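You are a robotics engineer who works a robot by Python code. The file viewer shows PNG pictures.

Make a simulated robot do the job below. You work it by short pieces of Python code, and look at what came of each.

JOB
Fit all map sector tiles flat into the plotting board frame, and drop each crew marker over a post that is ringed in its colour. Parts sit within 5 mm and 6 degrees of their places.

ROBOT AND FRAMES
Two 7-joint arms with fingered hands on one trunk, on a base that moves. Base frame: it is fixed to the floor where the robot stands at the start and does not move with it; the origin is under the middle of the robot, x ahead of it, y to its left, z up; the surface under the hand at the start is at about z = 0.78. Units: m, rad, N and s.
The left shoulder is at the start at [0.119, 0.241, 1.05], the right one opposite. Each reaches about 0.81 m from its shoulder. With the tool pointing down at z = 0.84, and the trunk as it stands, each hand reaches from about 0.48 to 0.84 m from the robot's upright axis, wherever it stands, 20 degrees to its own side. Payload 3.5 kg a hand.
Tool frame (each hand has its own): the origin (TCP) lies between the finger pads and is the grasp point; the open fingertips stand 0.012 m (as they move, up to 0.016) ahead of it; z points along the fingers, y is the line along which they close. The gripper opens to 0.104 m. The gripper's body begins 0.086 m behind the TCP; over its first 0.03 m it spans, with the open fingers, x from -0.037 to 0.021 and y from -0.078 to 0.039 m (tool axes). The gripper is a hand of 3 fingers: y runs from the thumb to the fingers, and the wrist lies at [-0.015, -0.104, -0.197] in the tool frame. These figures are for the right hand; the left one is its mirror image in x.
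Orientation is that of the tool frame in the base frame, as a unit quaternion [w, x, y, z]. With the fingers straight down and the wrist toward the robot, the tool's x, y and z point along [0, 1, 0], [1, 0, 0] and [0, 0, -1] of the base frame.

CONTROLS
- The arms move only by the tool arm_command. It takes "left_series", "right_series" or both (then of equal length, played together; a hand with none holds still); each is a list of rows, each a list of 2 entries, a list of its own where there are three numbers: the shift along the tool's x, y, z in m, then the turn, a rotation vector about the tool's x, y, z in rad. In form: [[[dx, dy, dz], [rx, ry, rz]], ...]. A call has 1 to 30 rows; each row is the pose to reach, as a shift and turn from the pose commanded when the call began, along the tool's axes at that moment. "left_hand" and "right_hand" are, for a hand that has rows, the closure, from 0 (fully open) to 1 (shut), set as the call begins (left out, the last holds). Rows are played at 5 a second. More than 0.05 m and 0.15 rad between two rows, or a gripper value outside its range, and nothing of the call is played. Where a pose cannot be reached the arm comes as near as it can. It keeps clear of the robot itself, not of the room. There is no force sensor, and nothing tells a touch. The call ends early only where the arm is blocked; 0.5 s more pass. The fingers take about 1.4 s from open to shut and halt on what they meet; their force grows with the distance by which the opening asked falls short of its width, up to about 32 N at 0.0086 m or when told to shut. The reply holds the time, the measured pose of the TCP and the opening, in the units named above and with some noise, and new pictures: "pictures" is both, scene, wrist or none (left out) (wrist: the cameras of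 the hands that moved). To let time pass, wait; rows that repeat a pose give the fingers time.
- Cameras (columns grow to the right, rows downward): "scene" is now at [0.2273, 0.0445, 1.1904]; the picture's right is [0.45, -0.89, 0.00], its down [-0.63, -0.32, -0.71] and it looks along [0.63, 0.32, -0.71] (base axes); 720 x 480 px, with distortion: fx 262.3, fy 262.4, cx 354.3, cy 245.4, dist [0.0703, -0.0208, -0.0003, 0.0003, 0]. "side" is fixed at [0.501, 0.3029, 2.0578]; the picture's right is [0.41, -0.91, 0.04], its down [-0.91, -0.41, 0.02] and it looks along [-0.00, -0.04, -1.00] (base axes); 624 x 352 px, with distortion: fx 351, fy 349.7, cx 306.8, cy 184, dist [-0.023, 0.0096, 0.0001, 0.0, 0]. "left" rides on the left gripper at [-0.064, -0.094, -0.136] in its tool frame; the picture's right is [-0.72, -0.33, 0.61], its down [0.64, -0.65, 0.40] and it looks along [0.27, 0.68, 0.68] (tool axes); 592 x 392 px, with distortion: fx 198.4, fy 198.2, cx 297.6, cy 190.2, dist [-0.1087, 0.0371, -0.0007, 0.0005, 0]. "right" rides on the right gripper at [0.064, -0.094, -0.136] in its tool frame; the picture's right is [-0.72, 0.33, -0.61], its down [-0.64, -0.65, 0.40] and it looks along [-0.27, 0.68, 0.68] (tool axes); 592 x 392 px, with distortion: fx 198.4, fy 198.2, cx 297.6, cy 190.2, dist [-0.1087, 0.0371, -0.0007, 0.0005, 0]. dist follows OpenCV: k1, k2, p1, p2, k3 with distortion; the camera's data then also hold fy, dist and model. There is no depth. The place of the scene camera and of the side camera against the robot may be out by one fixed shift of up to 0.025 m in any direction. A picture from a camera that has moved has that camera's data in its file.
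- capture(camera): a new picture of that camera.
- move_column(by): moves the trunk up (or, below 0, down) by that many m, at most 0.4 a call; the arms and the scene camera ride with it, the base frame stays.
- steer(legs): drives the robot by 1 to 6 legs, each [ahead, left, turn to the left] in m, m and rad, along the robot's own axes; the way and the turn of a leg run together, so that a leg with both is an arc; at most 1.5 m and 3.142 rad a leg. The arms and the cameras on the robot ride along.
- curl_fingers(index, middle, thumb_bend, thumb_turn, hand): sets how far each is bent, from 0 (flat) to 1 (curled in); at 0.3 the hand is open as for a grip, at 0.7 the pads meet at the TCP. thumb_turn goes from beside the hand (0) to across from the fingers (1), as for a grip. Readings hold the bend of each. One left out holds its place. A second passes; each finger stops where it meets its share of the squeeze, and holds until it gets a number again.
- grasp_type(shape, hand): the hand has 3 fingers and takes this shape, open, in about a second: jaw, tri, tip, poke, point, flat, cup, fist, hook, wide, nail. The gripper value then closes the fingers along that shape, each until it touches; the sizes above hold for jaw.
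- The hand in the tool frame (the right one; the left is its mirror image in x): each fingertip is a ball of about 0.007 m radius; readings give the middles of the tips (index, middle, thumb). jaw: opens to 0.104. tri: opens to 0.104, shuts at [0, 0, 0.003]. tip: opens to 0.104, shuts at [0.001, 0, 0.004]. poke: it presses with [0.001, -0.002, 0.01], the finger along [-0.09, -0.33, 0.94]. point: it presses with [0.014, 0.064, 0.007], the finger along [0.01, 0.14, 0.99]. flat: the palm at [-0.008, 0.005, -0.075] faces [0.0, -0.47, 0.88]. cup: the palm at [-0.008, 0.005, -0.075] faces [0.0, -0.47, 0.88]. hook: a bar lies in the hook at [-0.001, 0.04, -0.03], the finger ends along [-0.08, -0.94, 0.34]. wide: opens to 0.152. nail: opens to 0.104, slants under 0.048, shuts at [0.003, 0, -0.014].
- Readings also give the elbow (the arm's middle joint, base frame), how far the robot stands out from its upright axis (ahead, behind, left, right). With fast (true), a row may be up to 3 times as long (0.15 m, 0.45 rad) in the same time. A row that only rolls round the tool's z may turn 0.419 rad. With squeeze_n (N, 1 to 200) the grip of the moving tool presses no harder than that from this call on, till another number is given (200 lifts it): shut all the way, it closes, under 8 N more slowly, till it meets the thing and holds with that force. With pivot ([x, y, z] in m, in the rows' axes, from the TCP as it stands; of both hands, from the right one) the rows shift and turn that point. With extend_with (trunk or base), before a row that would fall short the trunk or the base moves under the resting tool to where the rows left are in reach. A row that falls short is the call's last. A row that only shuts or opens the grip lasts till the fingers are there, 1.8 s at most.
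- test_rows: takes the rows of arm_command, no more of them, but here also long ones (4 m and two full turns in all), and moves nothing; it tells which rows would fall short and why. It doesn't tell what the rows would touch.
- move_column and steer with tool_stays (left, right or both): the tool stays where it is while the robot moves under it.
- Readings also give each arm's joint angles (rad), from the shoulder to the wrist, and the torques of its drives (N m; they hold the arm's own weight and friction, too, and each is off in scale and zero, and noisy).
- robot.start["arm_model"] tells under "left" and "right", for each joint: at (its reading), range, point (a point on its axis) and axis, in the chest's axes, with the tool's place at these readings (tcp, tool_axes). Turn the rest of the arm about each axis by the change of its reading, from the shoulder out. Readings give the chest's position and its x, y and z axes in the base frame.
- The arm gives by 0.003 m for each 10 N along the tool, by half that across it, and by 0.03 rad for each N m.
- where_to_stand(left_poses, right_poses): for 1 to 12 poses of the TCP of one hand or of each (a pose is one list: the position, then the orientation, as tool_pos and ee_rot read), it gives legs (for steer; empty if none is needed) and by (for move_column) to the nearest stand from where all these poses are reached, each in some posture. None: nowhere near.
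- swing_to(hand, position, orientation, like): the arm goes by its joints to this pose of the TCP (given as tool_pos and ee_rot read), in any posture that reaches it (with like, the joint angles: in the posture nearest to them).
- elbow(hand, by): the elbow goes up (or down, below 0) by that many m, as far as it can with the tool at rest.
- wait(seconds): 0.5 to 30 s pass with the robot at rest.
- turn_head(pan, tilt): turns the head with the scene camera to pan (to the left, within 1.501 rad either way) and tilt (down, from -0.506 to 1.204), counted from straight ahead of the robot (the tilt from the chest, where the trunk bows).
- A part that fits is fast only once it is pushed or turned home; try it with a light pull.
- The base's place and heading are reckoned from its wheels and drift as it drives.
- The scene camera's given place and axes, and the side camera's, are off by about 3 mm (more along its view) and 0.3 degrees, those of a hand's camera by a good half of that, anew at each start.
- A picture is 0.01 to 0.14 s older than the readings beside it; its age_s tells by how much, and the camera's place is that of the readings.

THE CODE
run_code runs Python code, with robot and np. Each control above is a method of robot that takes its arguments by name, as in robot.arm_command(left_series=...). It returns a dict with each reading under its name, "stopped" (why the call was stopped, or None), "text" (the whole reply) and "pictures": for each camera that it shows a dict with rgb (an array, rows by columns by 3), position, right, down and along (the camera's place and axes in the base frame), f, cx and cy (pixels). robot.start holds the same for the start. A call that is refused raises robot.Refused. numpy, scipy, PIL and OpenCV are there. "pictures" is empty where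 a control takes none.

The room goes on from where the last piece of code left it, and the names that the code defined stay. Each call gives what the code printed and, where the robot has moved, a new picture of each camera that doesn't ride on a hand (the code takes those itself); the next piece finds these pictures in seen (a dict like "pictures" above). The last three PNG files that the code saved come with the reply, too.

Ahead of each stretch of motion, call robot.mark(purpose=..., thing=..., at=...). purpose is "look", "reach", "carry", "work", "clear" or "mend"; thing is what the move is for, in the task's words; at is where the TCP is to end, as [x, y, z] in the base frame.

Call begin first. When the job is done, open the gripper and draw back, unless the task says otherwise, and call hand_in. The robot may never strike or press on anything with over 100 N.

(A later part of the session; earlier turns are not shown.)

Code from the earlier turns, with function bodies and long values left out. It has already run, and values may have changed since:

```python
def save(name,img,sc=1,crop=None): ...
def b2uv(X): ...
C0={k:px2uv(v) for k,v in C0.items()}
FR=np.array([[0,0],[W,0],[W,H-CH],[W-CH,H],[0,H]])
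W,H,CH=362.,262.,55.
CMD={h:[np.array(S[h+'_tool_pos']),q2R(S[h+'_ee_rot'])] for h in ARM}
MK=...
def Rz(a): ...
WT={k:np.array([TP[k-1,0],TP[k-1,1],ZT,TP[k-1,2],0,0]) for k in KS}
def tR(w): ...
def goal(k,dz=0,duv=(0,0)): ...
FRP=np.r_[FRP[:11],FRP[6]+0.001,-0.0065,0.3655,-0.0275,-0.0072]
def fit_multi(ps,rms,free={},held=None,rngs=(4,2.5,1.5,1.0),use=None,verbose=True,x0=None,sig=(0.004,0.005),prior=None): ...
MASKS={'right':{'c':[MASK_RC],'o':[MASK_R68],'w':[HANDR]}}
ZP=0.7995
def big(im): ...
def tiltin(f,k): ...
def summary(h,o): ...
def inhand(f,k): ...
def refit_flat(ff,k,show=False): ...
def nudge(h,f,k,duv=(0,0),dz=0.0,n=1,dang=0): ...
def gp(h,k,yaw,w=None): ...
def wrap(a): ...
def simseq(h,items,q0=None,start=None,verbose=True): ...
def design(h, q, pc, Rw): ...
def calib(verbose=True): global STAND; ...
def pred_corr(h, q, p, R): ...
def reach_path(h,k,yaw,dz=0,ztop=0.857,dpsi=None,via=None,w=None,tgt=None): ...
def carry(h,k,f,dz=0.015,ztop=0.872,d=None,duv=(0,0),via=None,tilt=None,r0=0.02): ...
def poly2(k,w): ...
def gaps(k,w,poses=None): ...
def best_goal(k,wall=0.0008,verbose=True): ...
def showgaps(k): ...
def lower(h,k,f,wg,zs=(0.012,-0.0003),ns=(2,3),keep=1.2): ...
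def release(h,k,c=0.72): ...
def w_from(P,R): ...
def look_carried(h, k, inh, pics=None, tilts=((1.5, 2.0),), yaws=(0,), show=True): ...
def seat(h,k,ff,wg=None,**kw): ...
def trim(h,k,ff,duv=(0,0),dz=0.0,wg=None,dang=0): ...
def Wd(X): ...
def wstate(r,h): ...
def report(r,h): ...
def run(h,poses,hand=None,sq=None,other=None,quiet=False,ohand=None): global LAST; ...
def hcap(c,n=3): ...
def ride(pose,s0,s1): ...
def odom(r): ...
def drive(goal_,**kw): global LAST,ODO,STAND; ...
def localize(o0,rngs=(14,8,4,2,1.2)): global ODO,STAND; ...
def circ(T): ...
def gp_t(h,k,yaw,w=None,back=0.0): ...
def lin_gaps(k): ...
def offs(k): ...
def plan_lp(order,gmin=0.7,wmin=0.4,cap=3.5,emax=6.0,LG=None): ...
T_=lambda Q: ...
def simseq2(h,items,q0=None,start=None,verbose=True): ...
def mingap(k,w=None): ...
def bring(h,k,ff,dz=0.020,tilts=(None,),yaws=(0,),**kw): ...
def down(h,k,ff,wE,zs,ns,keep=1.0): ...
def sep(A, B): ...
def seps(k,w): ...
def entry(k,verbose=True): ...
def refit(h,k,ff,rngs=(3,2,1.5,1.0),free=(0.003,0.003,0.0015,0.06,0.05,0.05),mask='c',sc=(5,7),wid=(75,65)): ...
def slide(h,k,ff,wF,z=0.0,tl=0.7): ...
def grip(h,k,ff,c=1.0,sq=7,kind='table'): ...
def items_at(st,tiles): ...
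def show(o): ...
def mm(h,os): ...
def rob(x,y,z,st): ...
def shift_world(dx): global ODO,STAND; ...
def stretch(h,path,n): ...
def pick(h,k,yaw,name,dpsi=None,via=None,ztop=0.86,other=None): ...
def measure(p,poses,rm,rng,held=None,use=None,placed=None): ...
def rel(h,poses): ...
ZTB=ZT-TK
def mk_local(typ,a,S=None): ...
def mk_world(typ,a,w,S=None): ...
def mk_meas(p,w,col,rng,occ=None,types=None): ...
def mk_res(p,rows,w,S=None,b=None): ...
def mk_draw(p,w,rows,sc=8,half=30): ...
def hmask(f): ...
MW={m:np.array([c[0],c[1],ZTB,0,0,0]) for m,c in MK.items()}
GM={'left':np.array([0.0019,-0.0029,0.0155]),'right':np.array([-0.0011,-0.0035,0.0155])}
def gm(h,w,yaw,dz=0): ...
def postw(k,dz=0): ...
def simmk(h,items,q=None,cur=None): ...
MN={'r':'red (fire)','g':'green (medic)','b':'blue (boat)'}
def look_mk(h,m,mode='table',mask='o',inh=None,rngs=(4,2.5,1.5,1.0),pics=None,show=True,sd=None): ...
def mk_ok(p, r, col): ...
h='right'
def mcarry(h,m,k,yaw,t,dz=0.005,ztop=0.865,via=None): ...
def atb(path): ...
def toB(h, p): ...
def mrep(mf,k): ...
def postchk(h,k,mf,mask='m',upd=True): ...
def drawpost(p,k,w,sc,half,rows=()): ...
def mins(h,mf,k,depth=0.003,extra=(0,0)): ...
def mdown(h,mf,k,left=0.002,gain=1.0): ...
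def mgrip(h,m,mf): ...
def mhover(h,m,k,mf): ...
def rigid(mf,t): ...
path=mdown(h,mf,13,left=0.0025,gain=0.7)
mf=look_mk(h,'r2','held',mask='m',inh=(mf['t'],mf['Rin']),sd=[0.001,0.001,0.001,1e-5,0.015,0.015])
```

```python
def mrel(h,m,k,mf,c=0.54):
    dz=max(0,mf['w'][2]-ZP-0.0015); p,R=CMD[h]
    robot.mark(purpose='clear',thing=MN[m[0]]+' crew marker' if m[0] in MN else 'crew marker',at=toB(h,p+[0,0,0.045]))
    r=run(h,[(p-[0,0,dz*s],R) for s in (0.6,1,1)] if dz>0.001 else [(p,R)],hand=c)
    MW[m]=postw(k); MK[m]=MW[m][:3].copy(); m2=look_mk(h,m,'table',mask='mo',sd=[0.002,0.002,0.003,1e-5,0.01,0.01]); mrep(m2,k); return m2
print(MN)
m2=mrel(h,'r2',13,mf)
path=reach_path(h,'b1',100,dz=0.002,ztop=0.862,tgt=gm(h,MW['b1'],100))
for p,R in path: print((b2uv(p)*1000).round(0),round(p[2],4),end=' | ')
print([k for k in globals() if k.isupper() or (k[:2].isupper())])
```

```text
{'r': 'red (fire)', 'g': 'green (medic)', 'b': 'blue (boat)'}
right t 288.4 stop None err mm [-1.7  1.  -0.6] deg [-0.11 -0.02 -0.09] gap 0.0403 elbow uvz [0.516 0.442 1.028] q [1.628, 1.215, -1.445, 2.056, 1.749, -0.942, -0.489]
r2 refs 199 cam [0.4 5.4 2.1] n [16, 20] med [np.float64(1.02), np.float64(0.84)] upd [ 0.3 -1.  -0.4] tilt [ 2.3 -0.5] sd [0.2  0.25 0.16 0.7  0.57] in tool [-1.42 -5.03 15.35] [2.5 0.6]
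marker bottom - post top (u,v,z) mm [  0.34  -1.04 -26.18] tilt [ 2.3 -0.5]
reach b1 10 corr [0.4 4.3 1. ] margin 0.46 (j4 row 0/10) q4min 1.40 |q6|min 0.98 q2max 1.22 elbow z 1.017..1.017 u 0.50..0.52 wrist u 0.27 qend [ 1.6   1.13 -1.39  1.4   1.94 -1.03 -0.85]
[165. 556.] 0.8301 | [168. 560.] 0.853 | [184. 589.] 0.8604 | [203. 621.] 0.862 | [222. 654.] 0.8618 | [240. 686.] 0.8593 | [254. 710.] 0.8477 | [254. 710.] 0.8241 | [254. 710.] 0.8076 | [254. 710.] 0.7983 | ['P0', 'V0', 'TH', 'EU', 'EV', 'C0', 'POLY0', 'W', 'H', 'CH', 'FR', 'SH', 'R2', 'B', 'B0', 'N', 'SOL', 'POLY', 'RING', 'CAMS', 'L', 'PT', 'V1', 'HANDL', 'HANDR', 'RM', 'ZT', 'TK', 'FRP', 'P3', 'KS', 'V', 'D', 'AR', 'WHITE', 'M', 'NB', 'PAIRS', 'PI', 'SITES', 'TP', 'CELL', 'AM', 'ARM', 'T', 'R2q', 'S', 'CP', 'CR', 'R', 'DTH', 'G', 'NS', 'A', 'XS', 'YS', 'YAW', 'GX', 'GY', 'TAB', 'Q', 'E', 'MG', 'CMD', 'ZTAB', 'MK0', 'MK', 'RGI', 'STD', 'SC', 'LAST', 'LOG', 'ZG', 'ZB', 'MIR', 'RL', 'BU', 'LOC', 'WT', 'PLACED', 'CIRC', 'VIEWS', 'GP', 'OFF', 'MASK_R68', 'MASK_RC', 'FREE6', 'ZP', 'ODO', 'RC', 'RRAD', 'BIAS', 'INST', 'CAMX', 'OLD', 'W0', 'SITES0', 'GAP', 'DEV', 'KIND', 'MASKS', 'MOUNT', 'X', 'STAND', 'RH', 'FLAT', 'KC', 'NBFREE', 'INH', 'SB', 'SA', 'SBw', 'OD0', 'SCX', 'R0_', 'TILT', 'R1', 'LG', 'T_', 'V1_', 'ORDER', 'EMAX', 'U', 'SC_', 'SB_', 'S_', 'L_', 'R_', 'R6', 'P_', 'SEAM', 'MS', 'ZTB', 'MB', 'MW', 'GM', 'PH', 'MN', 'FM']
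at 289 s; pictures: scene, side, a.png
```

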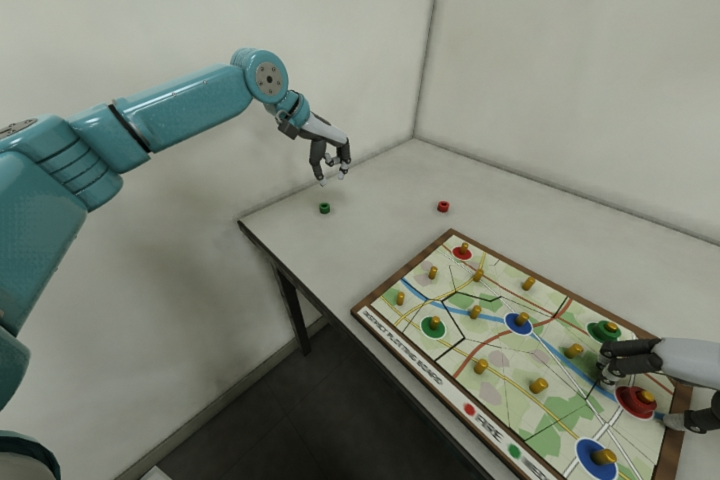

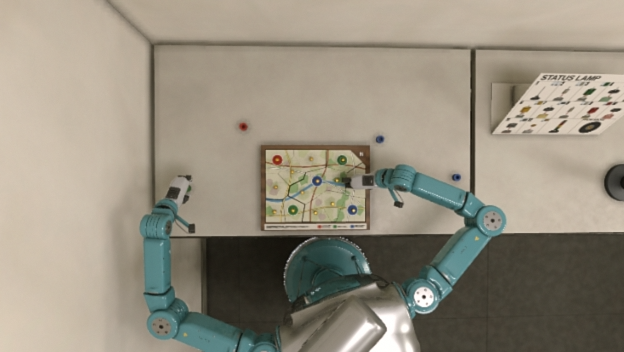

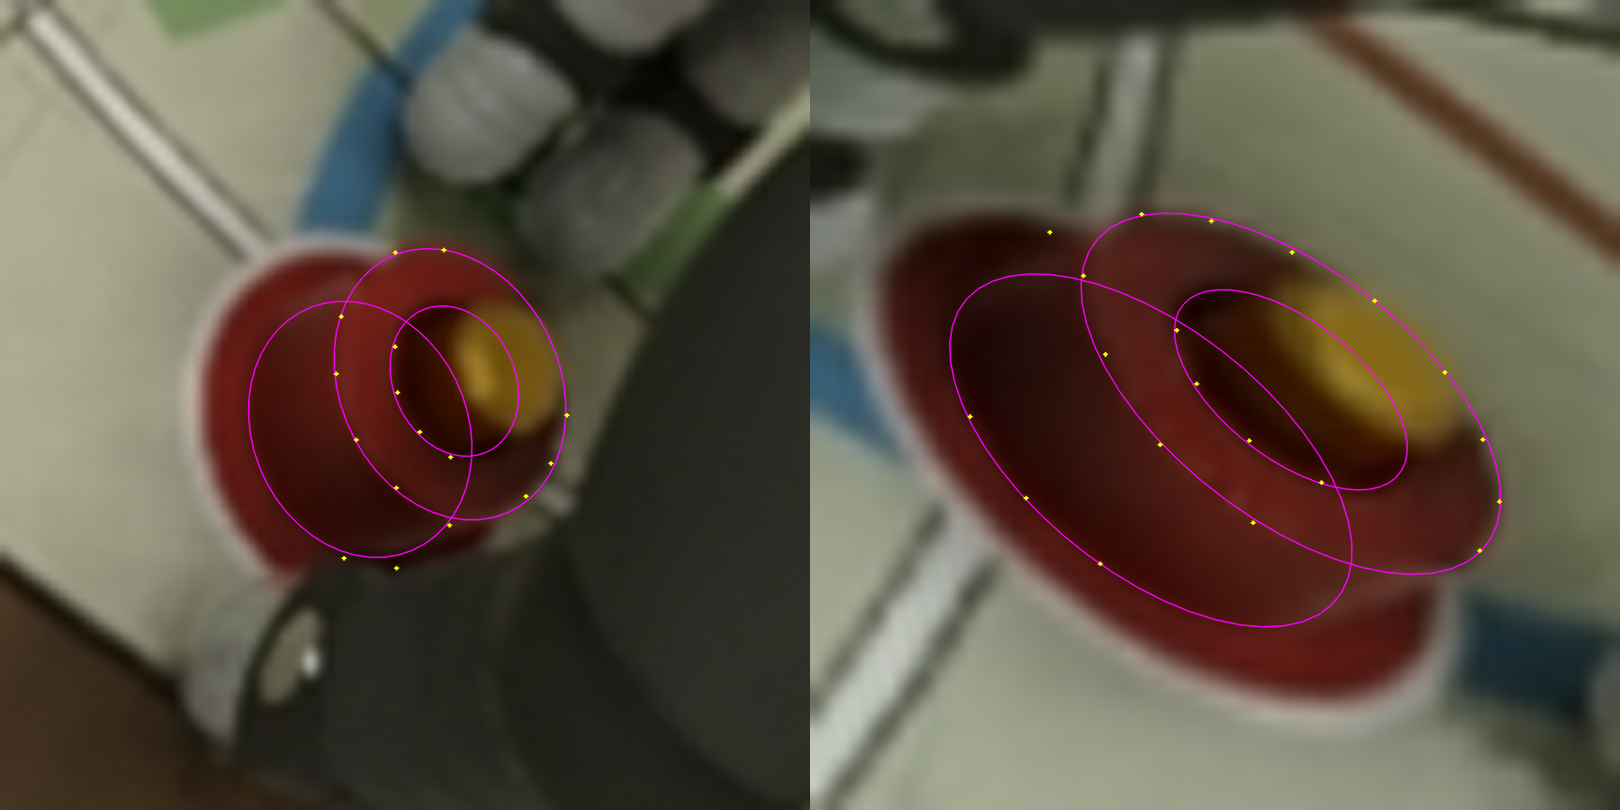

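```python
print(FR, FRP, C0, W, H)
pl,Rl=gm(h,MW['b1'],100)
for tip in [(0.006,0.033),(-0.011,0.033),(0,-0.033)]:
    print(b2uv(pl+Rl@[tip[0],tip[1],0]).round(4))
vs=hcap('side'); save('a.png',vs['rgb'],8,crop=(340,120,410,190))
```

```text
[[  0.   0.]
 [362.   0.]
 [362. 207.]
 [307. 262.]
 [  0. 262.]] [-0.1615  0.411   0.0023  0.3601  0.2607  0.0546  0.7965  0.0176  0.0175  0.0314  0.0173  0.7986 -0.0045  0.3649 -0.0276 -0.0076] {1: array([-0.4663,  0.9388]), 2: array([-0.3125,  0.941 ]), 3: array([-0.4265,  0.7925]), 4: array([-0.1355,  0.8263]), 5: array([0.0287, 0.7888]), 6: array([0.1727, 0.839 ]), 7: array([0.4113, 0.7985]), 8: array([-0.2915,  0.6425]), 9: array([-0.3028,  0.4775]), 10: array([-0.425,  0.416]), 11: array([0.451, 0.65 ]), 12: array([0.325 , 0.5053]), 13: array([0.3063, 0.431 ]), 14: array([0.4488, 0.4363])} 362.0 262.0
[0.2169 0.7147]
[0.2211 0.7312]
[0.2824 0.7042]
at 289 s; pictures: a.png
```

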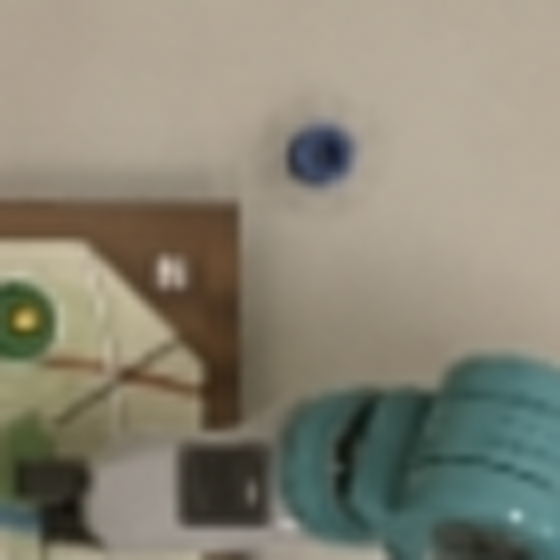

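```python
robot.mark(purpose='reach',thing='blue crew marker',at=toB(h,path[-1][0]))
r=run(h,path,hand=0.52)
mf=look_mk(h,'b1','table',mask='mo'); print('off',((mf['t']-GM[h])*1000).round(1),'z vs table',(mf['w'][2]-ZTB)*1000)
save('b.png',mf['pics'][0]['rgb'],2)
```

```text
right t 290.9 stop None err mm [-0.5 -0.3 -0.6] deg [-0.19 -0.59 -0.21] gap 0.0487 elbow uvz [0.497 0.457 1.021] q [1.623, 1.136, -1.421, 1.421, 1.939, -1.021, -0.833]
b1 refs 103 cam [ 1.7  6.1 -0.1] n [30] med [np.float64(0.5)] upd [-2.   0.6 -0.5] tilt [-0. -0.] sd [0.22 0.26 0.42 0.17 0.17] in tool [-1.19 -3.39 16.47] [-0.4 -0. ]
off [-0.1  0.1  1. ] z vs table -0.470540425391075
at 291 s; pictures: scene, side, a.png, b.png
```

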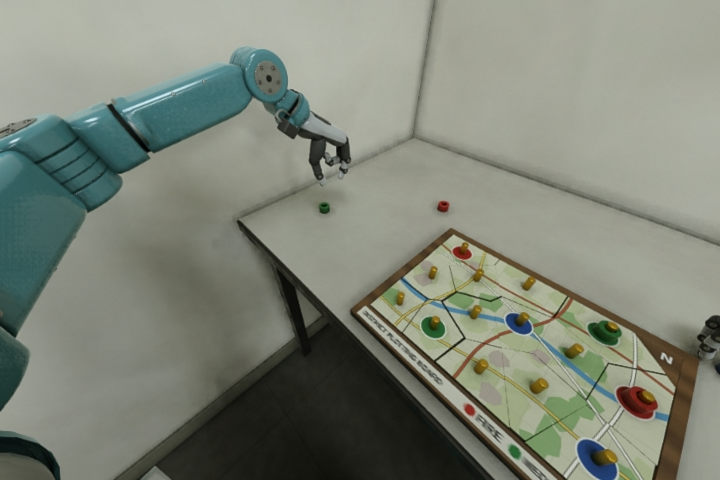

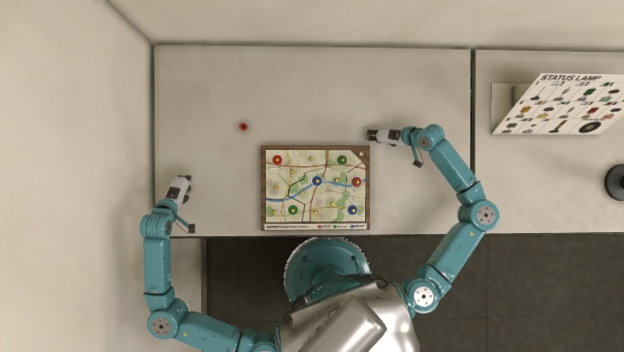

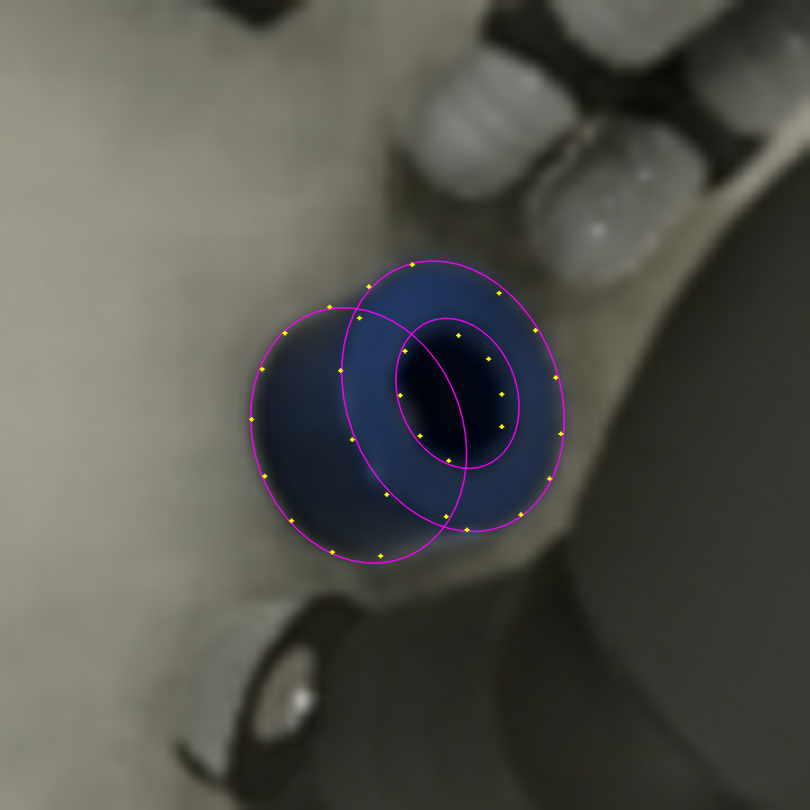

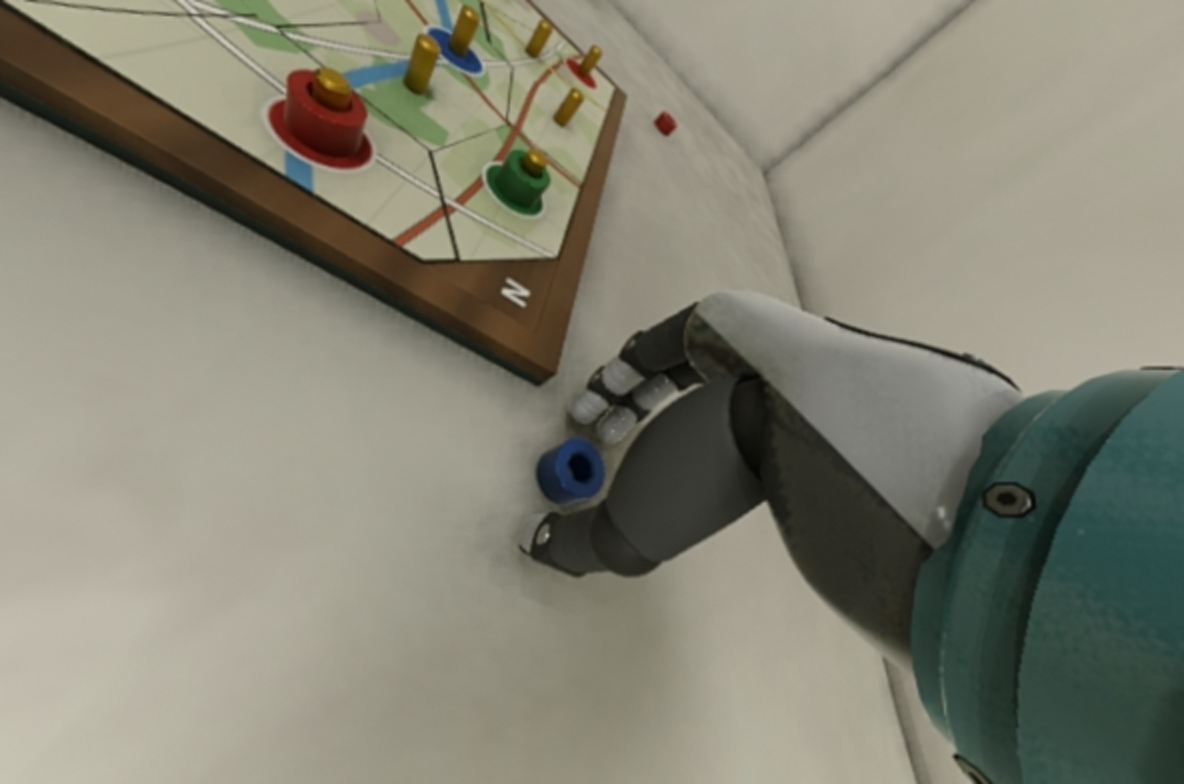

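```python
def allfit(hs=(),masks=(),ks=None,upd=True):
    ps=[hcap(x) for x in hs]+[hcap('scene',5)]; rms=[MASKS[x][m] for x,m in zip(hs,masks)]+[None]; ks=ks or sorted(WT)
    g=fit_multi(ps,rms,free={k:[0.002,0.002,0.0001,0.02,0.0005,0.0005] for k in ks},rngs=(3,2,1.2,1.0),verbose=True,sig=(0.003,0.004))
    for i,k in enumerate(ks):
        w=g[0]['poses'][k]; print(k,'moved',((w-WT[k])[:2]*1000).round(1),np.degrees((w-WT[k])[3]).round(1),'sd',(g[0]['sd'][6*i:6*i+2]*1000).round(2),'off',((w-goal(k))[:2]*1000).round(1),np.degrees((w-goal(k))[3]).round(1),'n',[sum(r[0]==k for r in x['rows']) for x in g])
    return g
g=allfit(['right'],['mo'])
```

```text
right n 114 held 0 med 0.5 cam mm [1.1 3.8 1. ] deg [ 0.18  0.04 -0.03]
scene n 282 held 0 med 0.36 cam mm [-5.2 -8.3  1.3] deg [0.39 0.05 0.02]
1 moved [-0.1  0.2] -0.5 sd [0.12 0.11] off [1.4 0.8] -0.6 n [12, 21]
2 moved [-1.  -0.9] 0.4 sd [0.27 0.12] off [ 1.2 -0.4] 0.3 n [0, 12]
3 moved [ 0.2 -0.5] 0.2 sd [0.13 0.17] off [-0.8  1.2] 0.4 n [11, 17]
4 moved [ 0.  -0.2] -0.2 sd [0.12 0.1 ] off [ 0.2 -1.3] 0.3 n [0, 16]
5 moved [ 0.6 -1. ] -0.3 sd [0.11 0.11] off [1.2 1.3] -0.2 n [9, 10]
6 moved [-0.2 -0.1] -0.1 sd [0.14 0.17] off [-0.6  1.1] 0.1 n [0, 13]
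7 moved [ 0.8 -0.3] 0.0 sd [0.23 0.17] off [ 2.6 -0. ] 0.1 n [0, 7]
8 moved [-0.1  0.5] -0.3 sd [0.15 0.22] off [-1.4  1.4] -0.0 n [0, 18]
9 moved [ 0.8 -0.3] 0.2 sd [0.1  0.09] off [1.2 0.4] 0.0 n [20, 23]
10 moved [-0.2 -0.3] 0.3 sd [0.15 0.08] off [ 1.6 -0.8] -0.6 n [0, 16]
11 moved [0.8 1. ] 0.4 sd [0.21 0.2 ] off [0.2 3.3] -0.3 n [0, 7]
12 moved [ 0.3 -0.3] 0.1 sd [0.15 0.1 ] off [-0.6 -0.9] 0.3 n [0, 26]
13 moved [ 0.7 -1.8] -0.4 sd [0.07 0.12] off [ 1.7 -1.3] -0.0 n [50, 29]
14 moved [-0.  -0.2] 0.0 sd [0.19 0.13] off [-1.1 -1.4] 0.0 n [0, 8]
at 291 s; pictures: none, as the robot has not moved
```

```python
for k in (13,9,1,4,12,8):
    w=g[0]['poses'][k]; WT[k][[0,1,3]]=w[[0,1,3]] if k in(13,) else (WT[k][[0,1,3]]+w[[0,1,3]])/2
mf=mgrip(h,'b1',mf)
path=mcarry(h,'b1',1,110,mf['t'],dz=0.0055)
for p,R in path: print((b2uv(p)*1000).round(0),round(p[2],4),end=' | ')
print({k:(WT[k][:2]*1000).round(0).tolist() for k in WT})
```

```text
right t 292.5 stop None err mm [-0.6 -0.2 -0.1] deg [-0.19 -0.59 -0.21] gap 0.0182 elbow uvz [0.501 0.456 1.017] q [1.625, 1.138, -1.421, 1.421, 1.939, -1.021, -0.833]
[[0.0058, 0.0133, 0.0041], [-0.0126, 0.0169, 0.0048], [-0.0006, -0.0186, 0.0026]]
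b1 refs 111 cam [0.6 3.9 1. ] n [16] med [np.float64(0.66)] upd [1.4 2.4 0. ] tilt [-0.9 -1. ] sd [0.33 0.26 0.38 0.63 1.08] in tool [-3.88 -6.21 16.47] [-1.1  1.1]
reach 1 12 corr [-0.7  4.   1.1] margin 0.61 (j4 row 11/12) q4min 1.41 |q6|min 0.95 q2max 1.14 elbow z 1.024..1.037 u 0.40..0.50 wrist u 0.13 qend [ 1.79  0.77 -1.51  1.9   1.53 -0.95 -0.01]
[254. 710.] 0.8142 | [254. 710.] 0.8391 | [238. 700.] 0.8608 | [207. 679.] 0.8646 | [175. 658.] 0.865 | [143. 637.] 0.865 | [112. 616.] 0.865 | [ 81. 595.] 0.865 | [ 55. 578.] 0.8638 | [ 35. 565.] 0.8606 | [ 23. 557.] 0.8545 | [ 20. 555.] 0.8462 | {1: [23.0, 560.0], 2: [78.0, 478.0], 3: [1.0, 639.0], 4: [152.0, 454.0], 5: [91.0, 563.0], 6: [-125.0, 538.0], 7: [-32.0, 519.0], 8: [-120.0, 635.0], 9: [113.0, 635.0], 10: [16.0, 446.0], 11: [-66.0, 592.0], 12: [-64.0, 455.0], 13: [167.0, 556.0], 14: [-129.0, 450.0]}
at 292 s; pictures: scene, side, a.png
```

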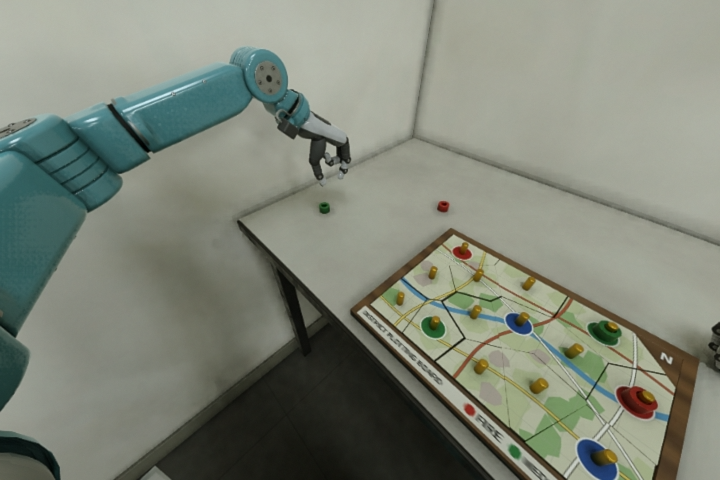

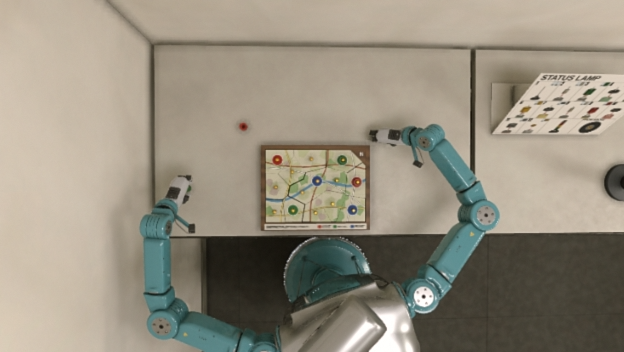

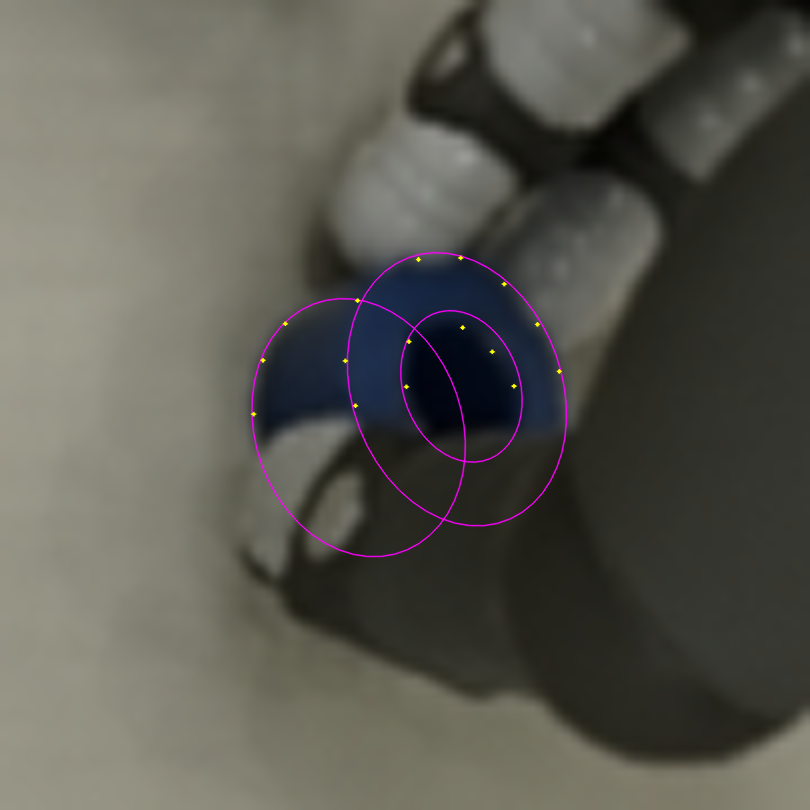

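```python
robot.mark(purpose='carry',thing='blue crew marker',at=toB(h,path[-1][0]-[0,0,0.028]))
r=run(h,path); print(r['right_fingertips'])
mf=mhover(h,'b1',1,mf)
```

```text
right t 295.3 stop None err mm [-0.3 -0.2 -1.3] deg [-0.06 -0.36 -0.48] gap 0.0158 elbow uvz [0.401 0.511 1.035] q [1.778, 0.77, -1.511, 1.92, 1.51, -0.953, 0.016]
[[0.0058, 0.0119, 0.0045], [-0.0106, 0.0157, 0.0038], [0.0011, -0.0193, 0.0025]]
b1 refs 237 cam [0.7 3.4 2.1] n [12, 20] med [np.float64(0.75), np.float64(0.9)] upd [ 0.4  1.7 -1.1] tilt [ 2.5 -2.7] sd [0.39 0.26 0.33 0.83 1.35] in tool [-5.62 -6.45 17.62] [2.4 2.5]
post 1 shift [ 0.14  0.27 -0.03] sd [0.08 0.09] n [10, 9]
marker bottom - post top (u,v,z) mm [1.64 0.82 2.62] tilt [ 2.5 -2.7]
at 295 s; pictures: scene, side, a.png
```

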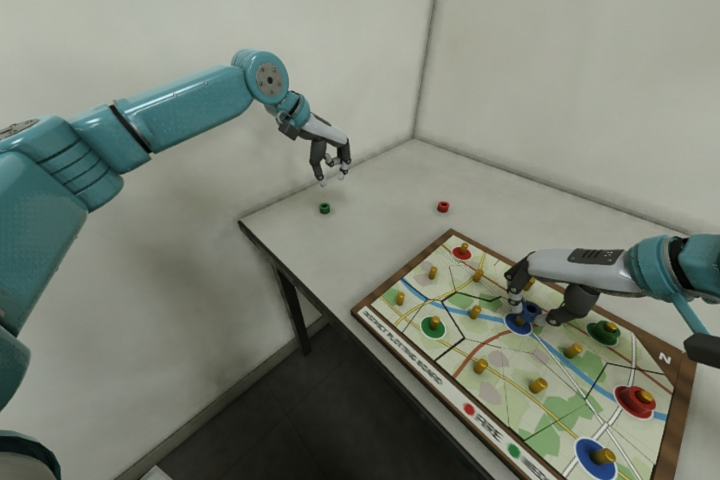

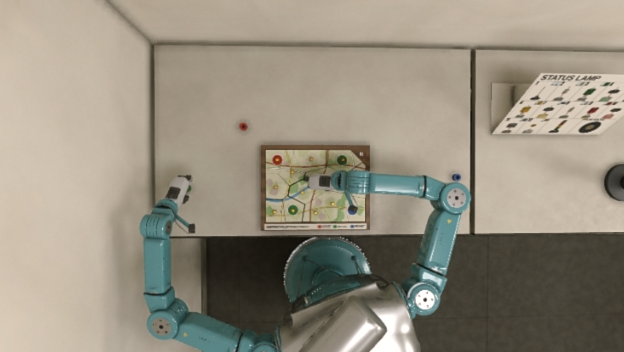

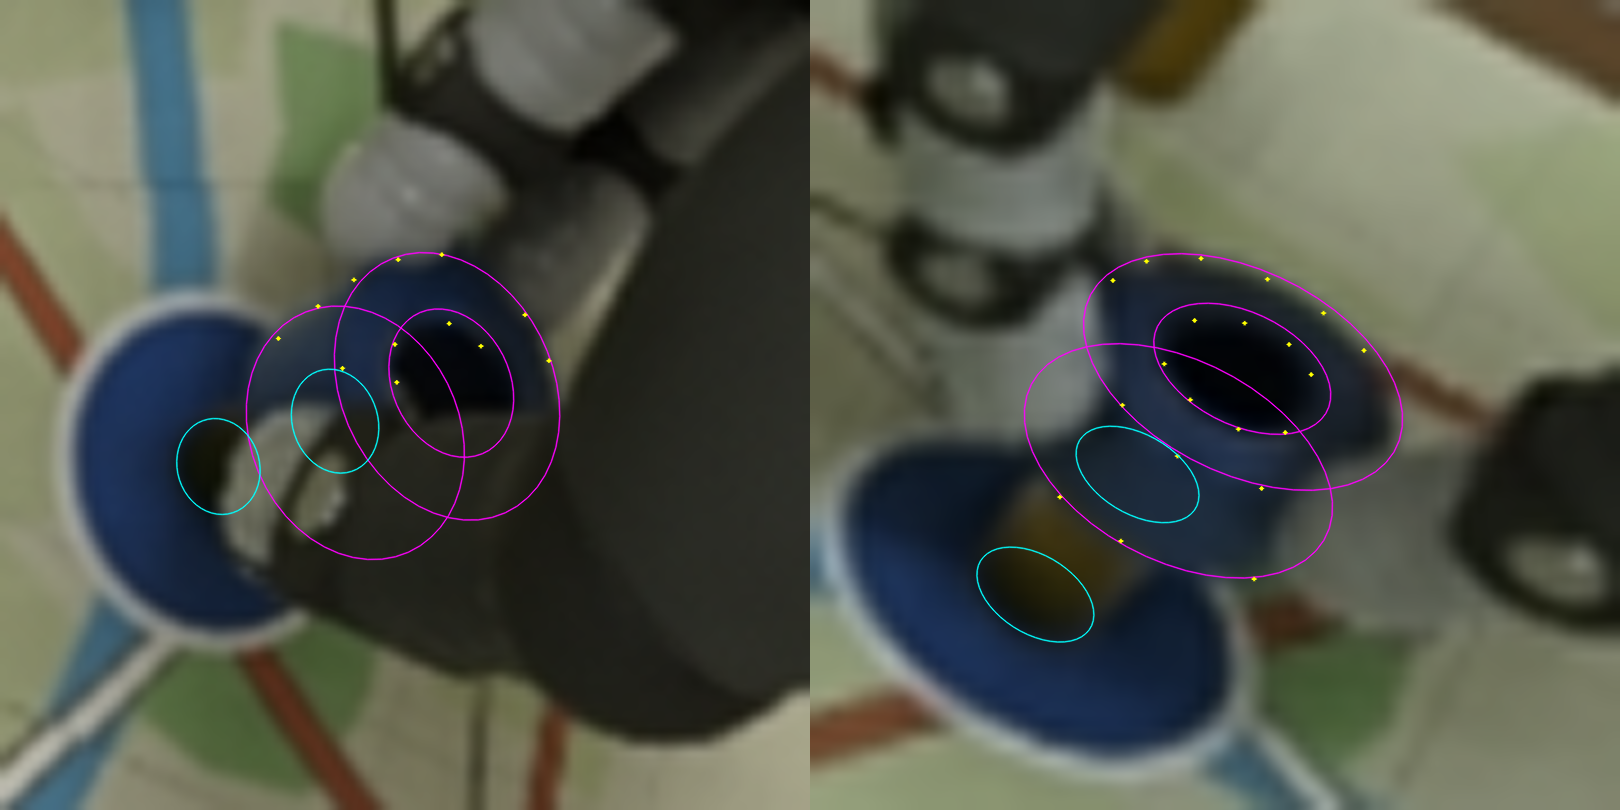

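```python
R0in=mf['Rw'].T@tR(postw(9))
m2=look_mk(h,'b1','held',mask='m',inh=(np.array([-0.0045,-0.0062,0.0163]),R0in),sd=[0.002,0.002,0.0002,1e-5,0.015,0.015]); mrep(m2,1)
print(m2['pics'][0]['st']['right_fingertips'] if 'st' in m2['pics'][0] else '')
m3=look_mk(h,'b1','held',mask='m',inh=(m2['t'],m2['Rin']),pics=m2['pics'],show=False); mrep(m3,1)
```

```text
b1 refs 239 cam [0.7 3.4 2.1] n [13, 20] med [np.float64(1.23), np.float64(0.96)] upd [-0.3  0.8 -1.5] tilt [ 1.1 -0.8] sd [0.24 0.33 0.26 0.8  0.95] in tool [-5.25 -5.88 17.78] [0.9 0.7]
marker bottom - post top (u,v,z) mm [1.06 0.52 2.47] tilt [ 1.1 -0.8]
[[0.0058, 0.0119, 0.0045], [-0.0106, 0.0157, 0.0038], [0.0011, -0.0193, 0.0025]]
b1 refs 239 cam [0.7 3.4 2.1] n [12, 20] med [np.float64(0.8), np.float64(0.9)] upd [ 0.   0.4 -0.3] tilt [ 1.9 -1.2] sd [0.31 0.27 0.25 0.78 1.26] in tool [-5.68 -5.87 18.07] [1.7 1. ]
marker bottom - post top (u,v,z) mm [1.08 0.96 2.19] tilt [ 1.9 -1.2]
at 295 s; pictures: a.png
```

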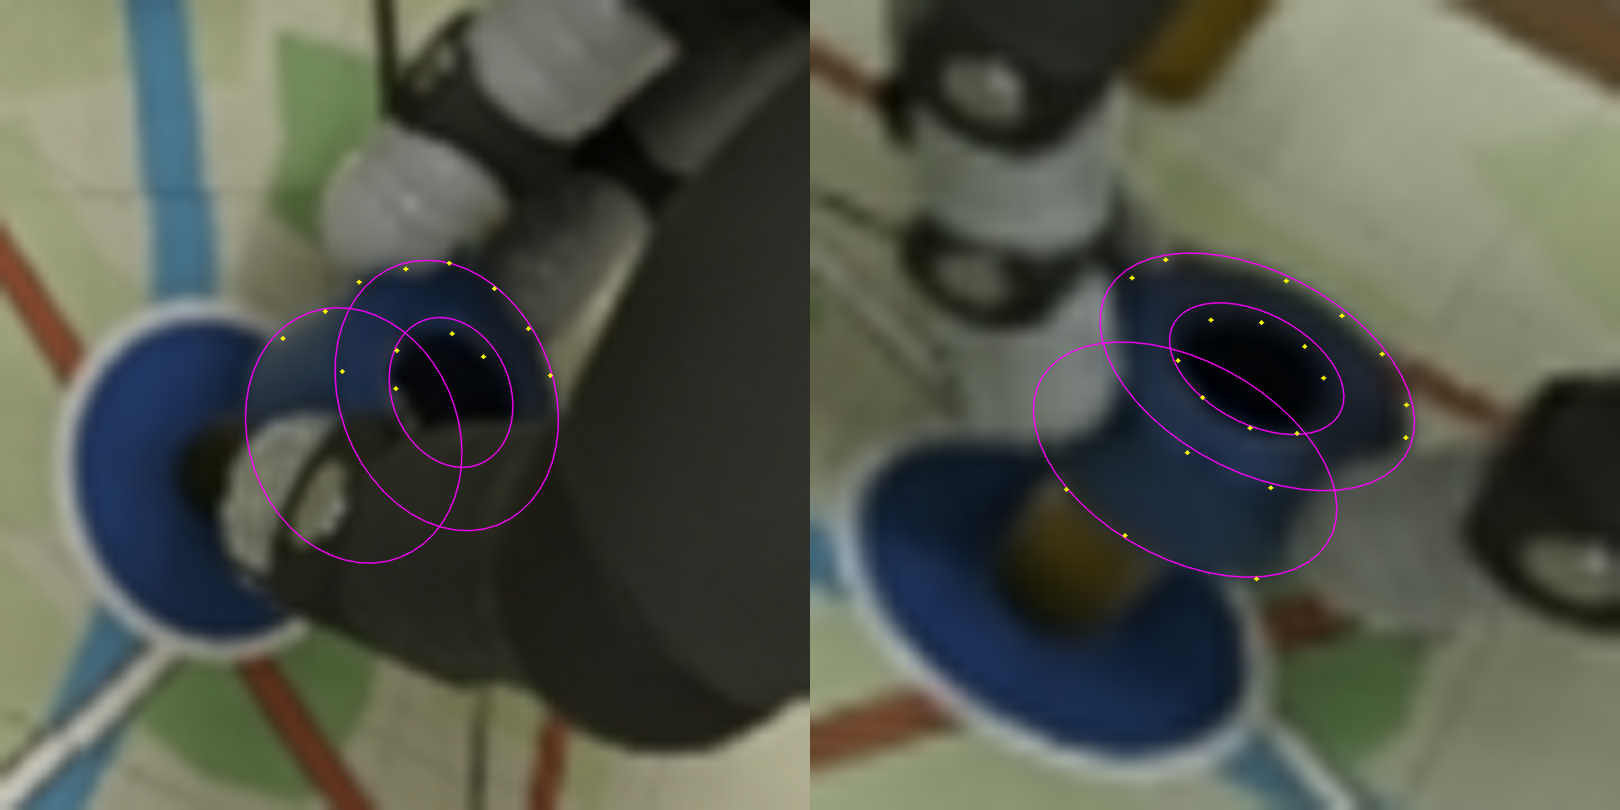

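```python
mf=m2
path=mins(h,mf,1,depth=0.005,extra=(0.0001,-0.0002))
r=run(h,path); print(r['right_fingertips'])
t_h=mf['t'].copy()
mf=look_mk(h,'b1','held',mask='m',inh=(mf['t'],mf['Rin']),sd=[0.001,0.001,0.001,1e-5,0.02,0.02]); d=mrep(mf,1); mrep(rigid(mf,t_h),1)
```

```text
move [-0.8  0.9 -7.5]
right t 296.8 stop None err mm [ 0.4  0.8 -1.1] deg [ 0.15 -0.21 -0.48] gap 0.0158 elbow uvz [0.398 0.513 1.03 ] q [1.763, 0.764, -1.517, 1.913, 1.492, -0.941, 0.016]
[[0.0058, 0.0119, 0.0045], [-0.0106, 0.0157, 0.0038], [0.0011, -0.0193, 0.0025]]
b1 refs 241 cam [0.4 2.3 0.7] n [12, 18] med [np.float64(1.08), np.float64(1.0)] upd [-0.2  0.7 -0.4] tilt [ 2.2 -0.5] sd [0.23 0.3  0.23 0.77 0.82] in tool [-5.94 -5.65 18.22] [2.  0.3]
marker bottom - post top (u,v,z) mm [-1.03  1.41 -5.44] tilt [ 2.2 -0.5]
marker bottom - post top (u,v,z) mm [-0.85  0.69 -5.01] tilt [0. 0.]
at 297 s; pictures: scene, side, a.png
```

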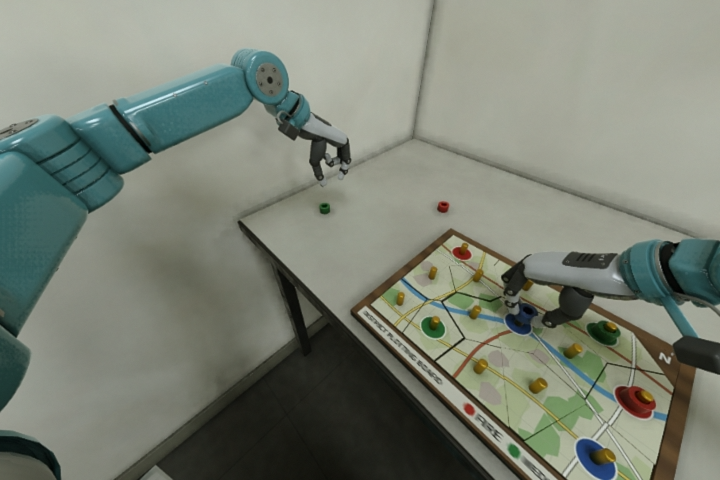

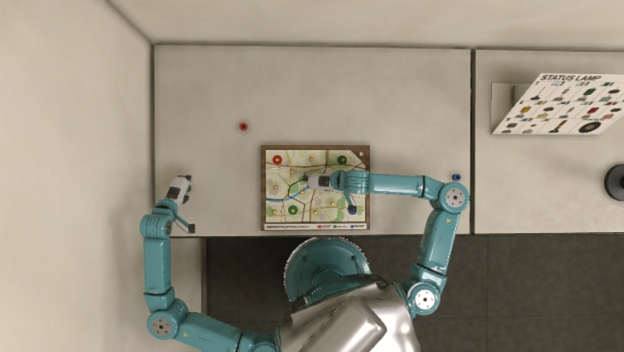

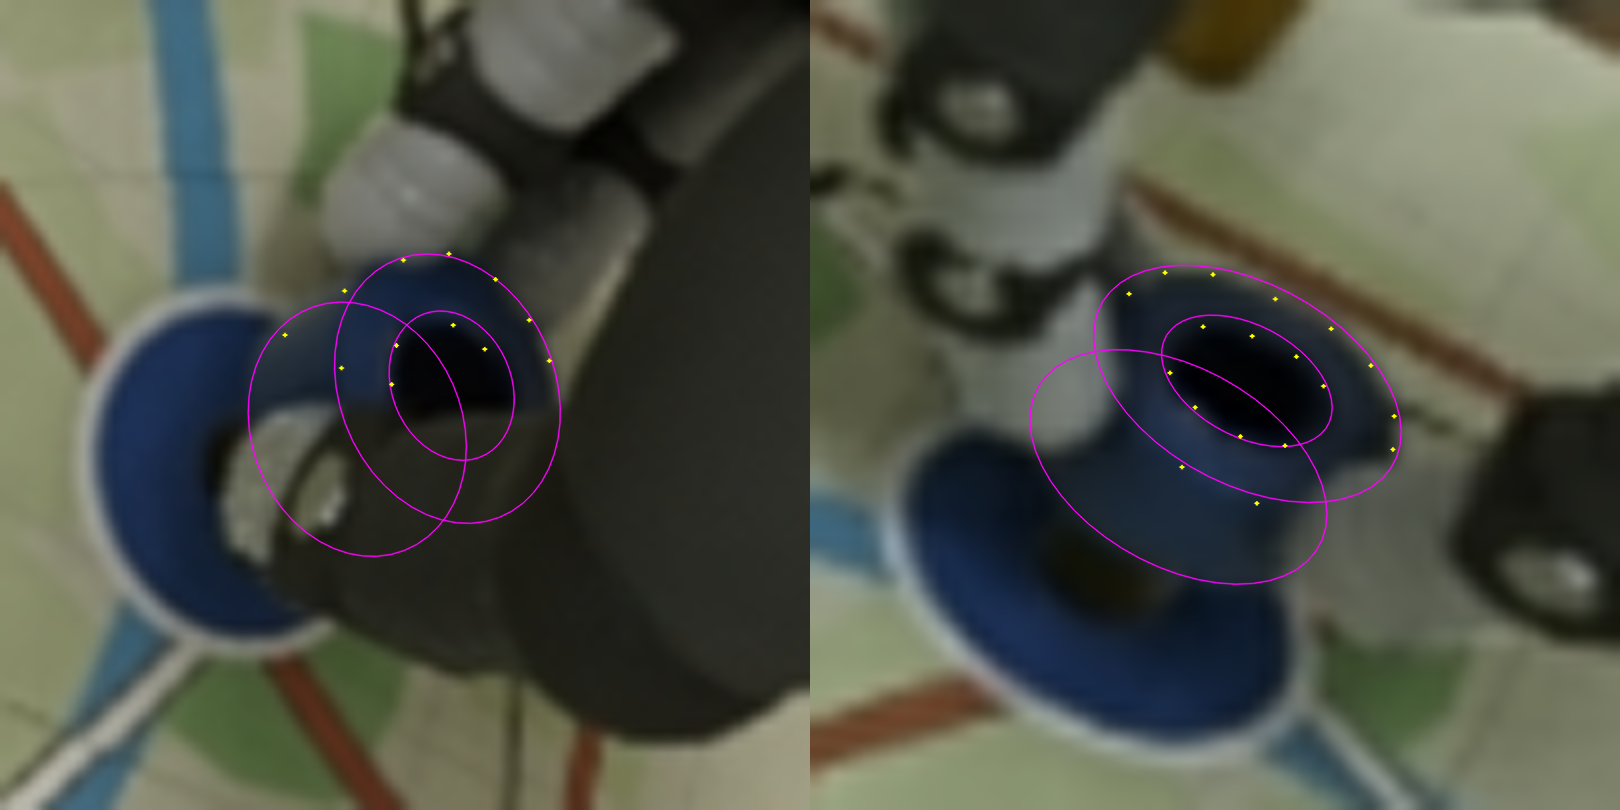

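```python
mf=rigid(mf,t_h)
path=mdown(h,mf,1,left=0.002,gain=0.7)
r=run(h,path); print(r['right_fingertips'])
mf=look_mk(h,'b1','held',mask='m',inh=(mf['t'],mf['Rin']),sd=[0.001,0.001,0.001,1e-5,0.015,0.015]); d=mrep(mf,1); print('above tile',(mf['w'][2]-ZP)*1000)
```

```text
move [ -0.2  -0.7 -18.8]
right t 298.4 stop None err mm [ 1.9  1.4 -2.5] deg [ 0.15 -0.21 -0.48] gap 0.0158 elbow uvz [0.397 0.514 1.024] q [1.724, 0.764, -1.531, 1.908, 1.457, -0.909, 0.01]
[[0.006, 0.0117, 0.0042], [-0.0106, 0.0157, 0.0038], [0.0011, -0.0193, 0.0025]]
b1 refs 240 cam [-0.   3.   1.4] n [4, 12] med [np.float64(1.21), np.float64(0.78)] upd [-0.1 -0.2 -0.4] tilt [0.2 0.4] sd [0.27 0.35 0.32 0.77 0.91] in tool [-5.05 -5.8  18.2 ] [-0.1 -0.4]
marker bottom - post top (u,v,z) mm [ -0.11   0.8  -24.88] tilt [0.2 0.4]
above tile 0.9160992415241376
at 298 s; pictures: scene, side, a.png
```

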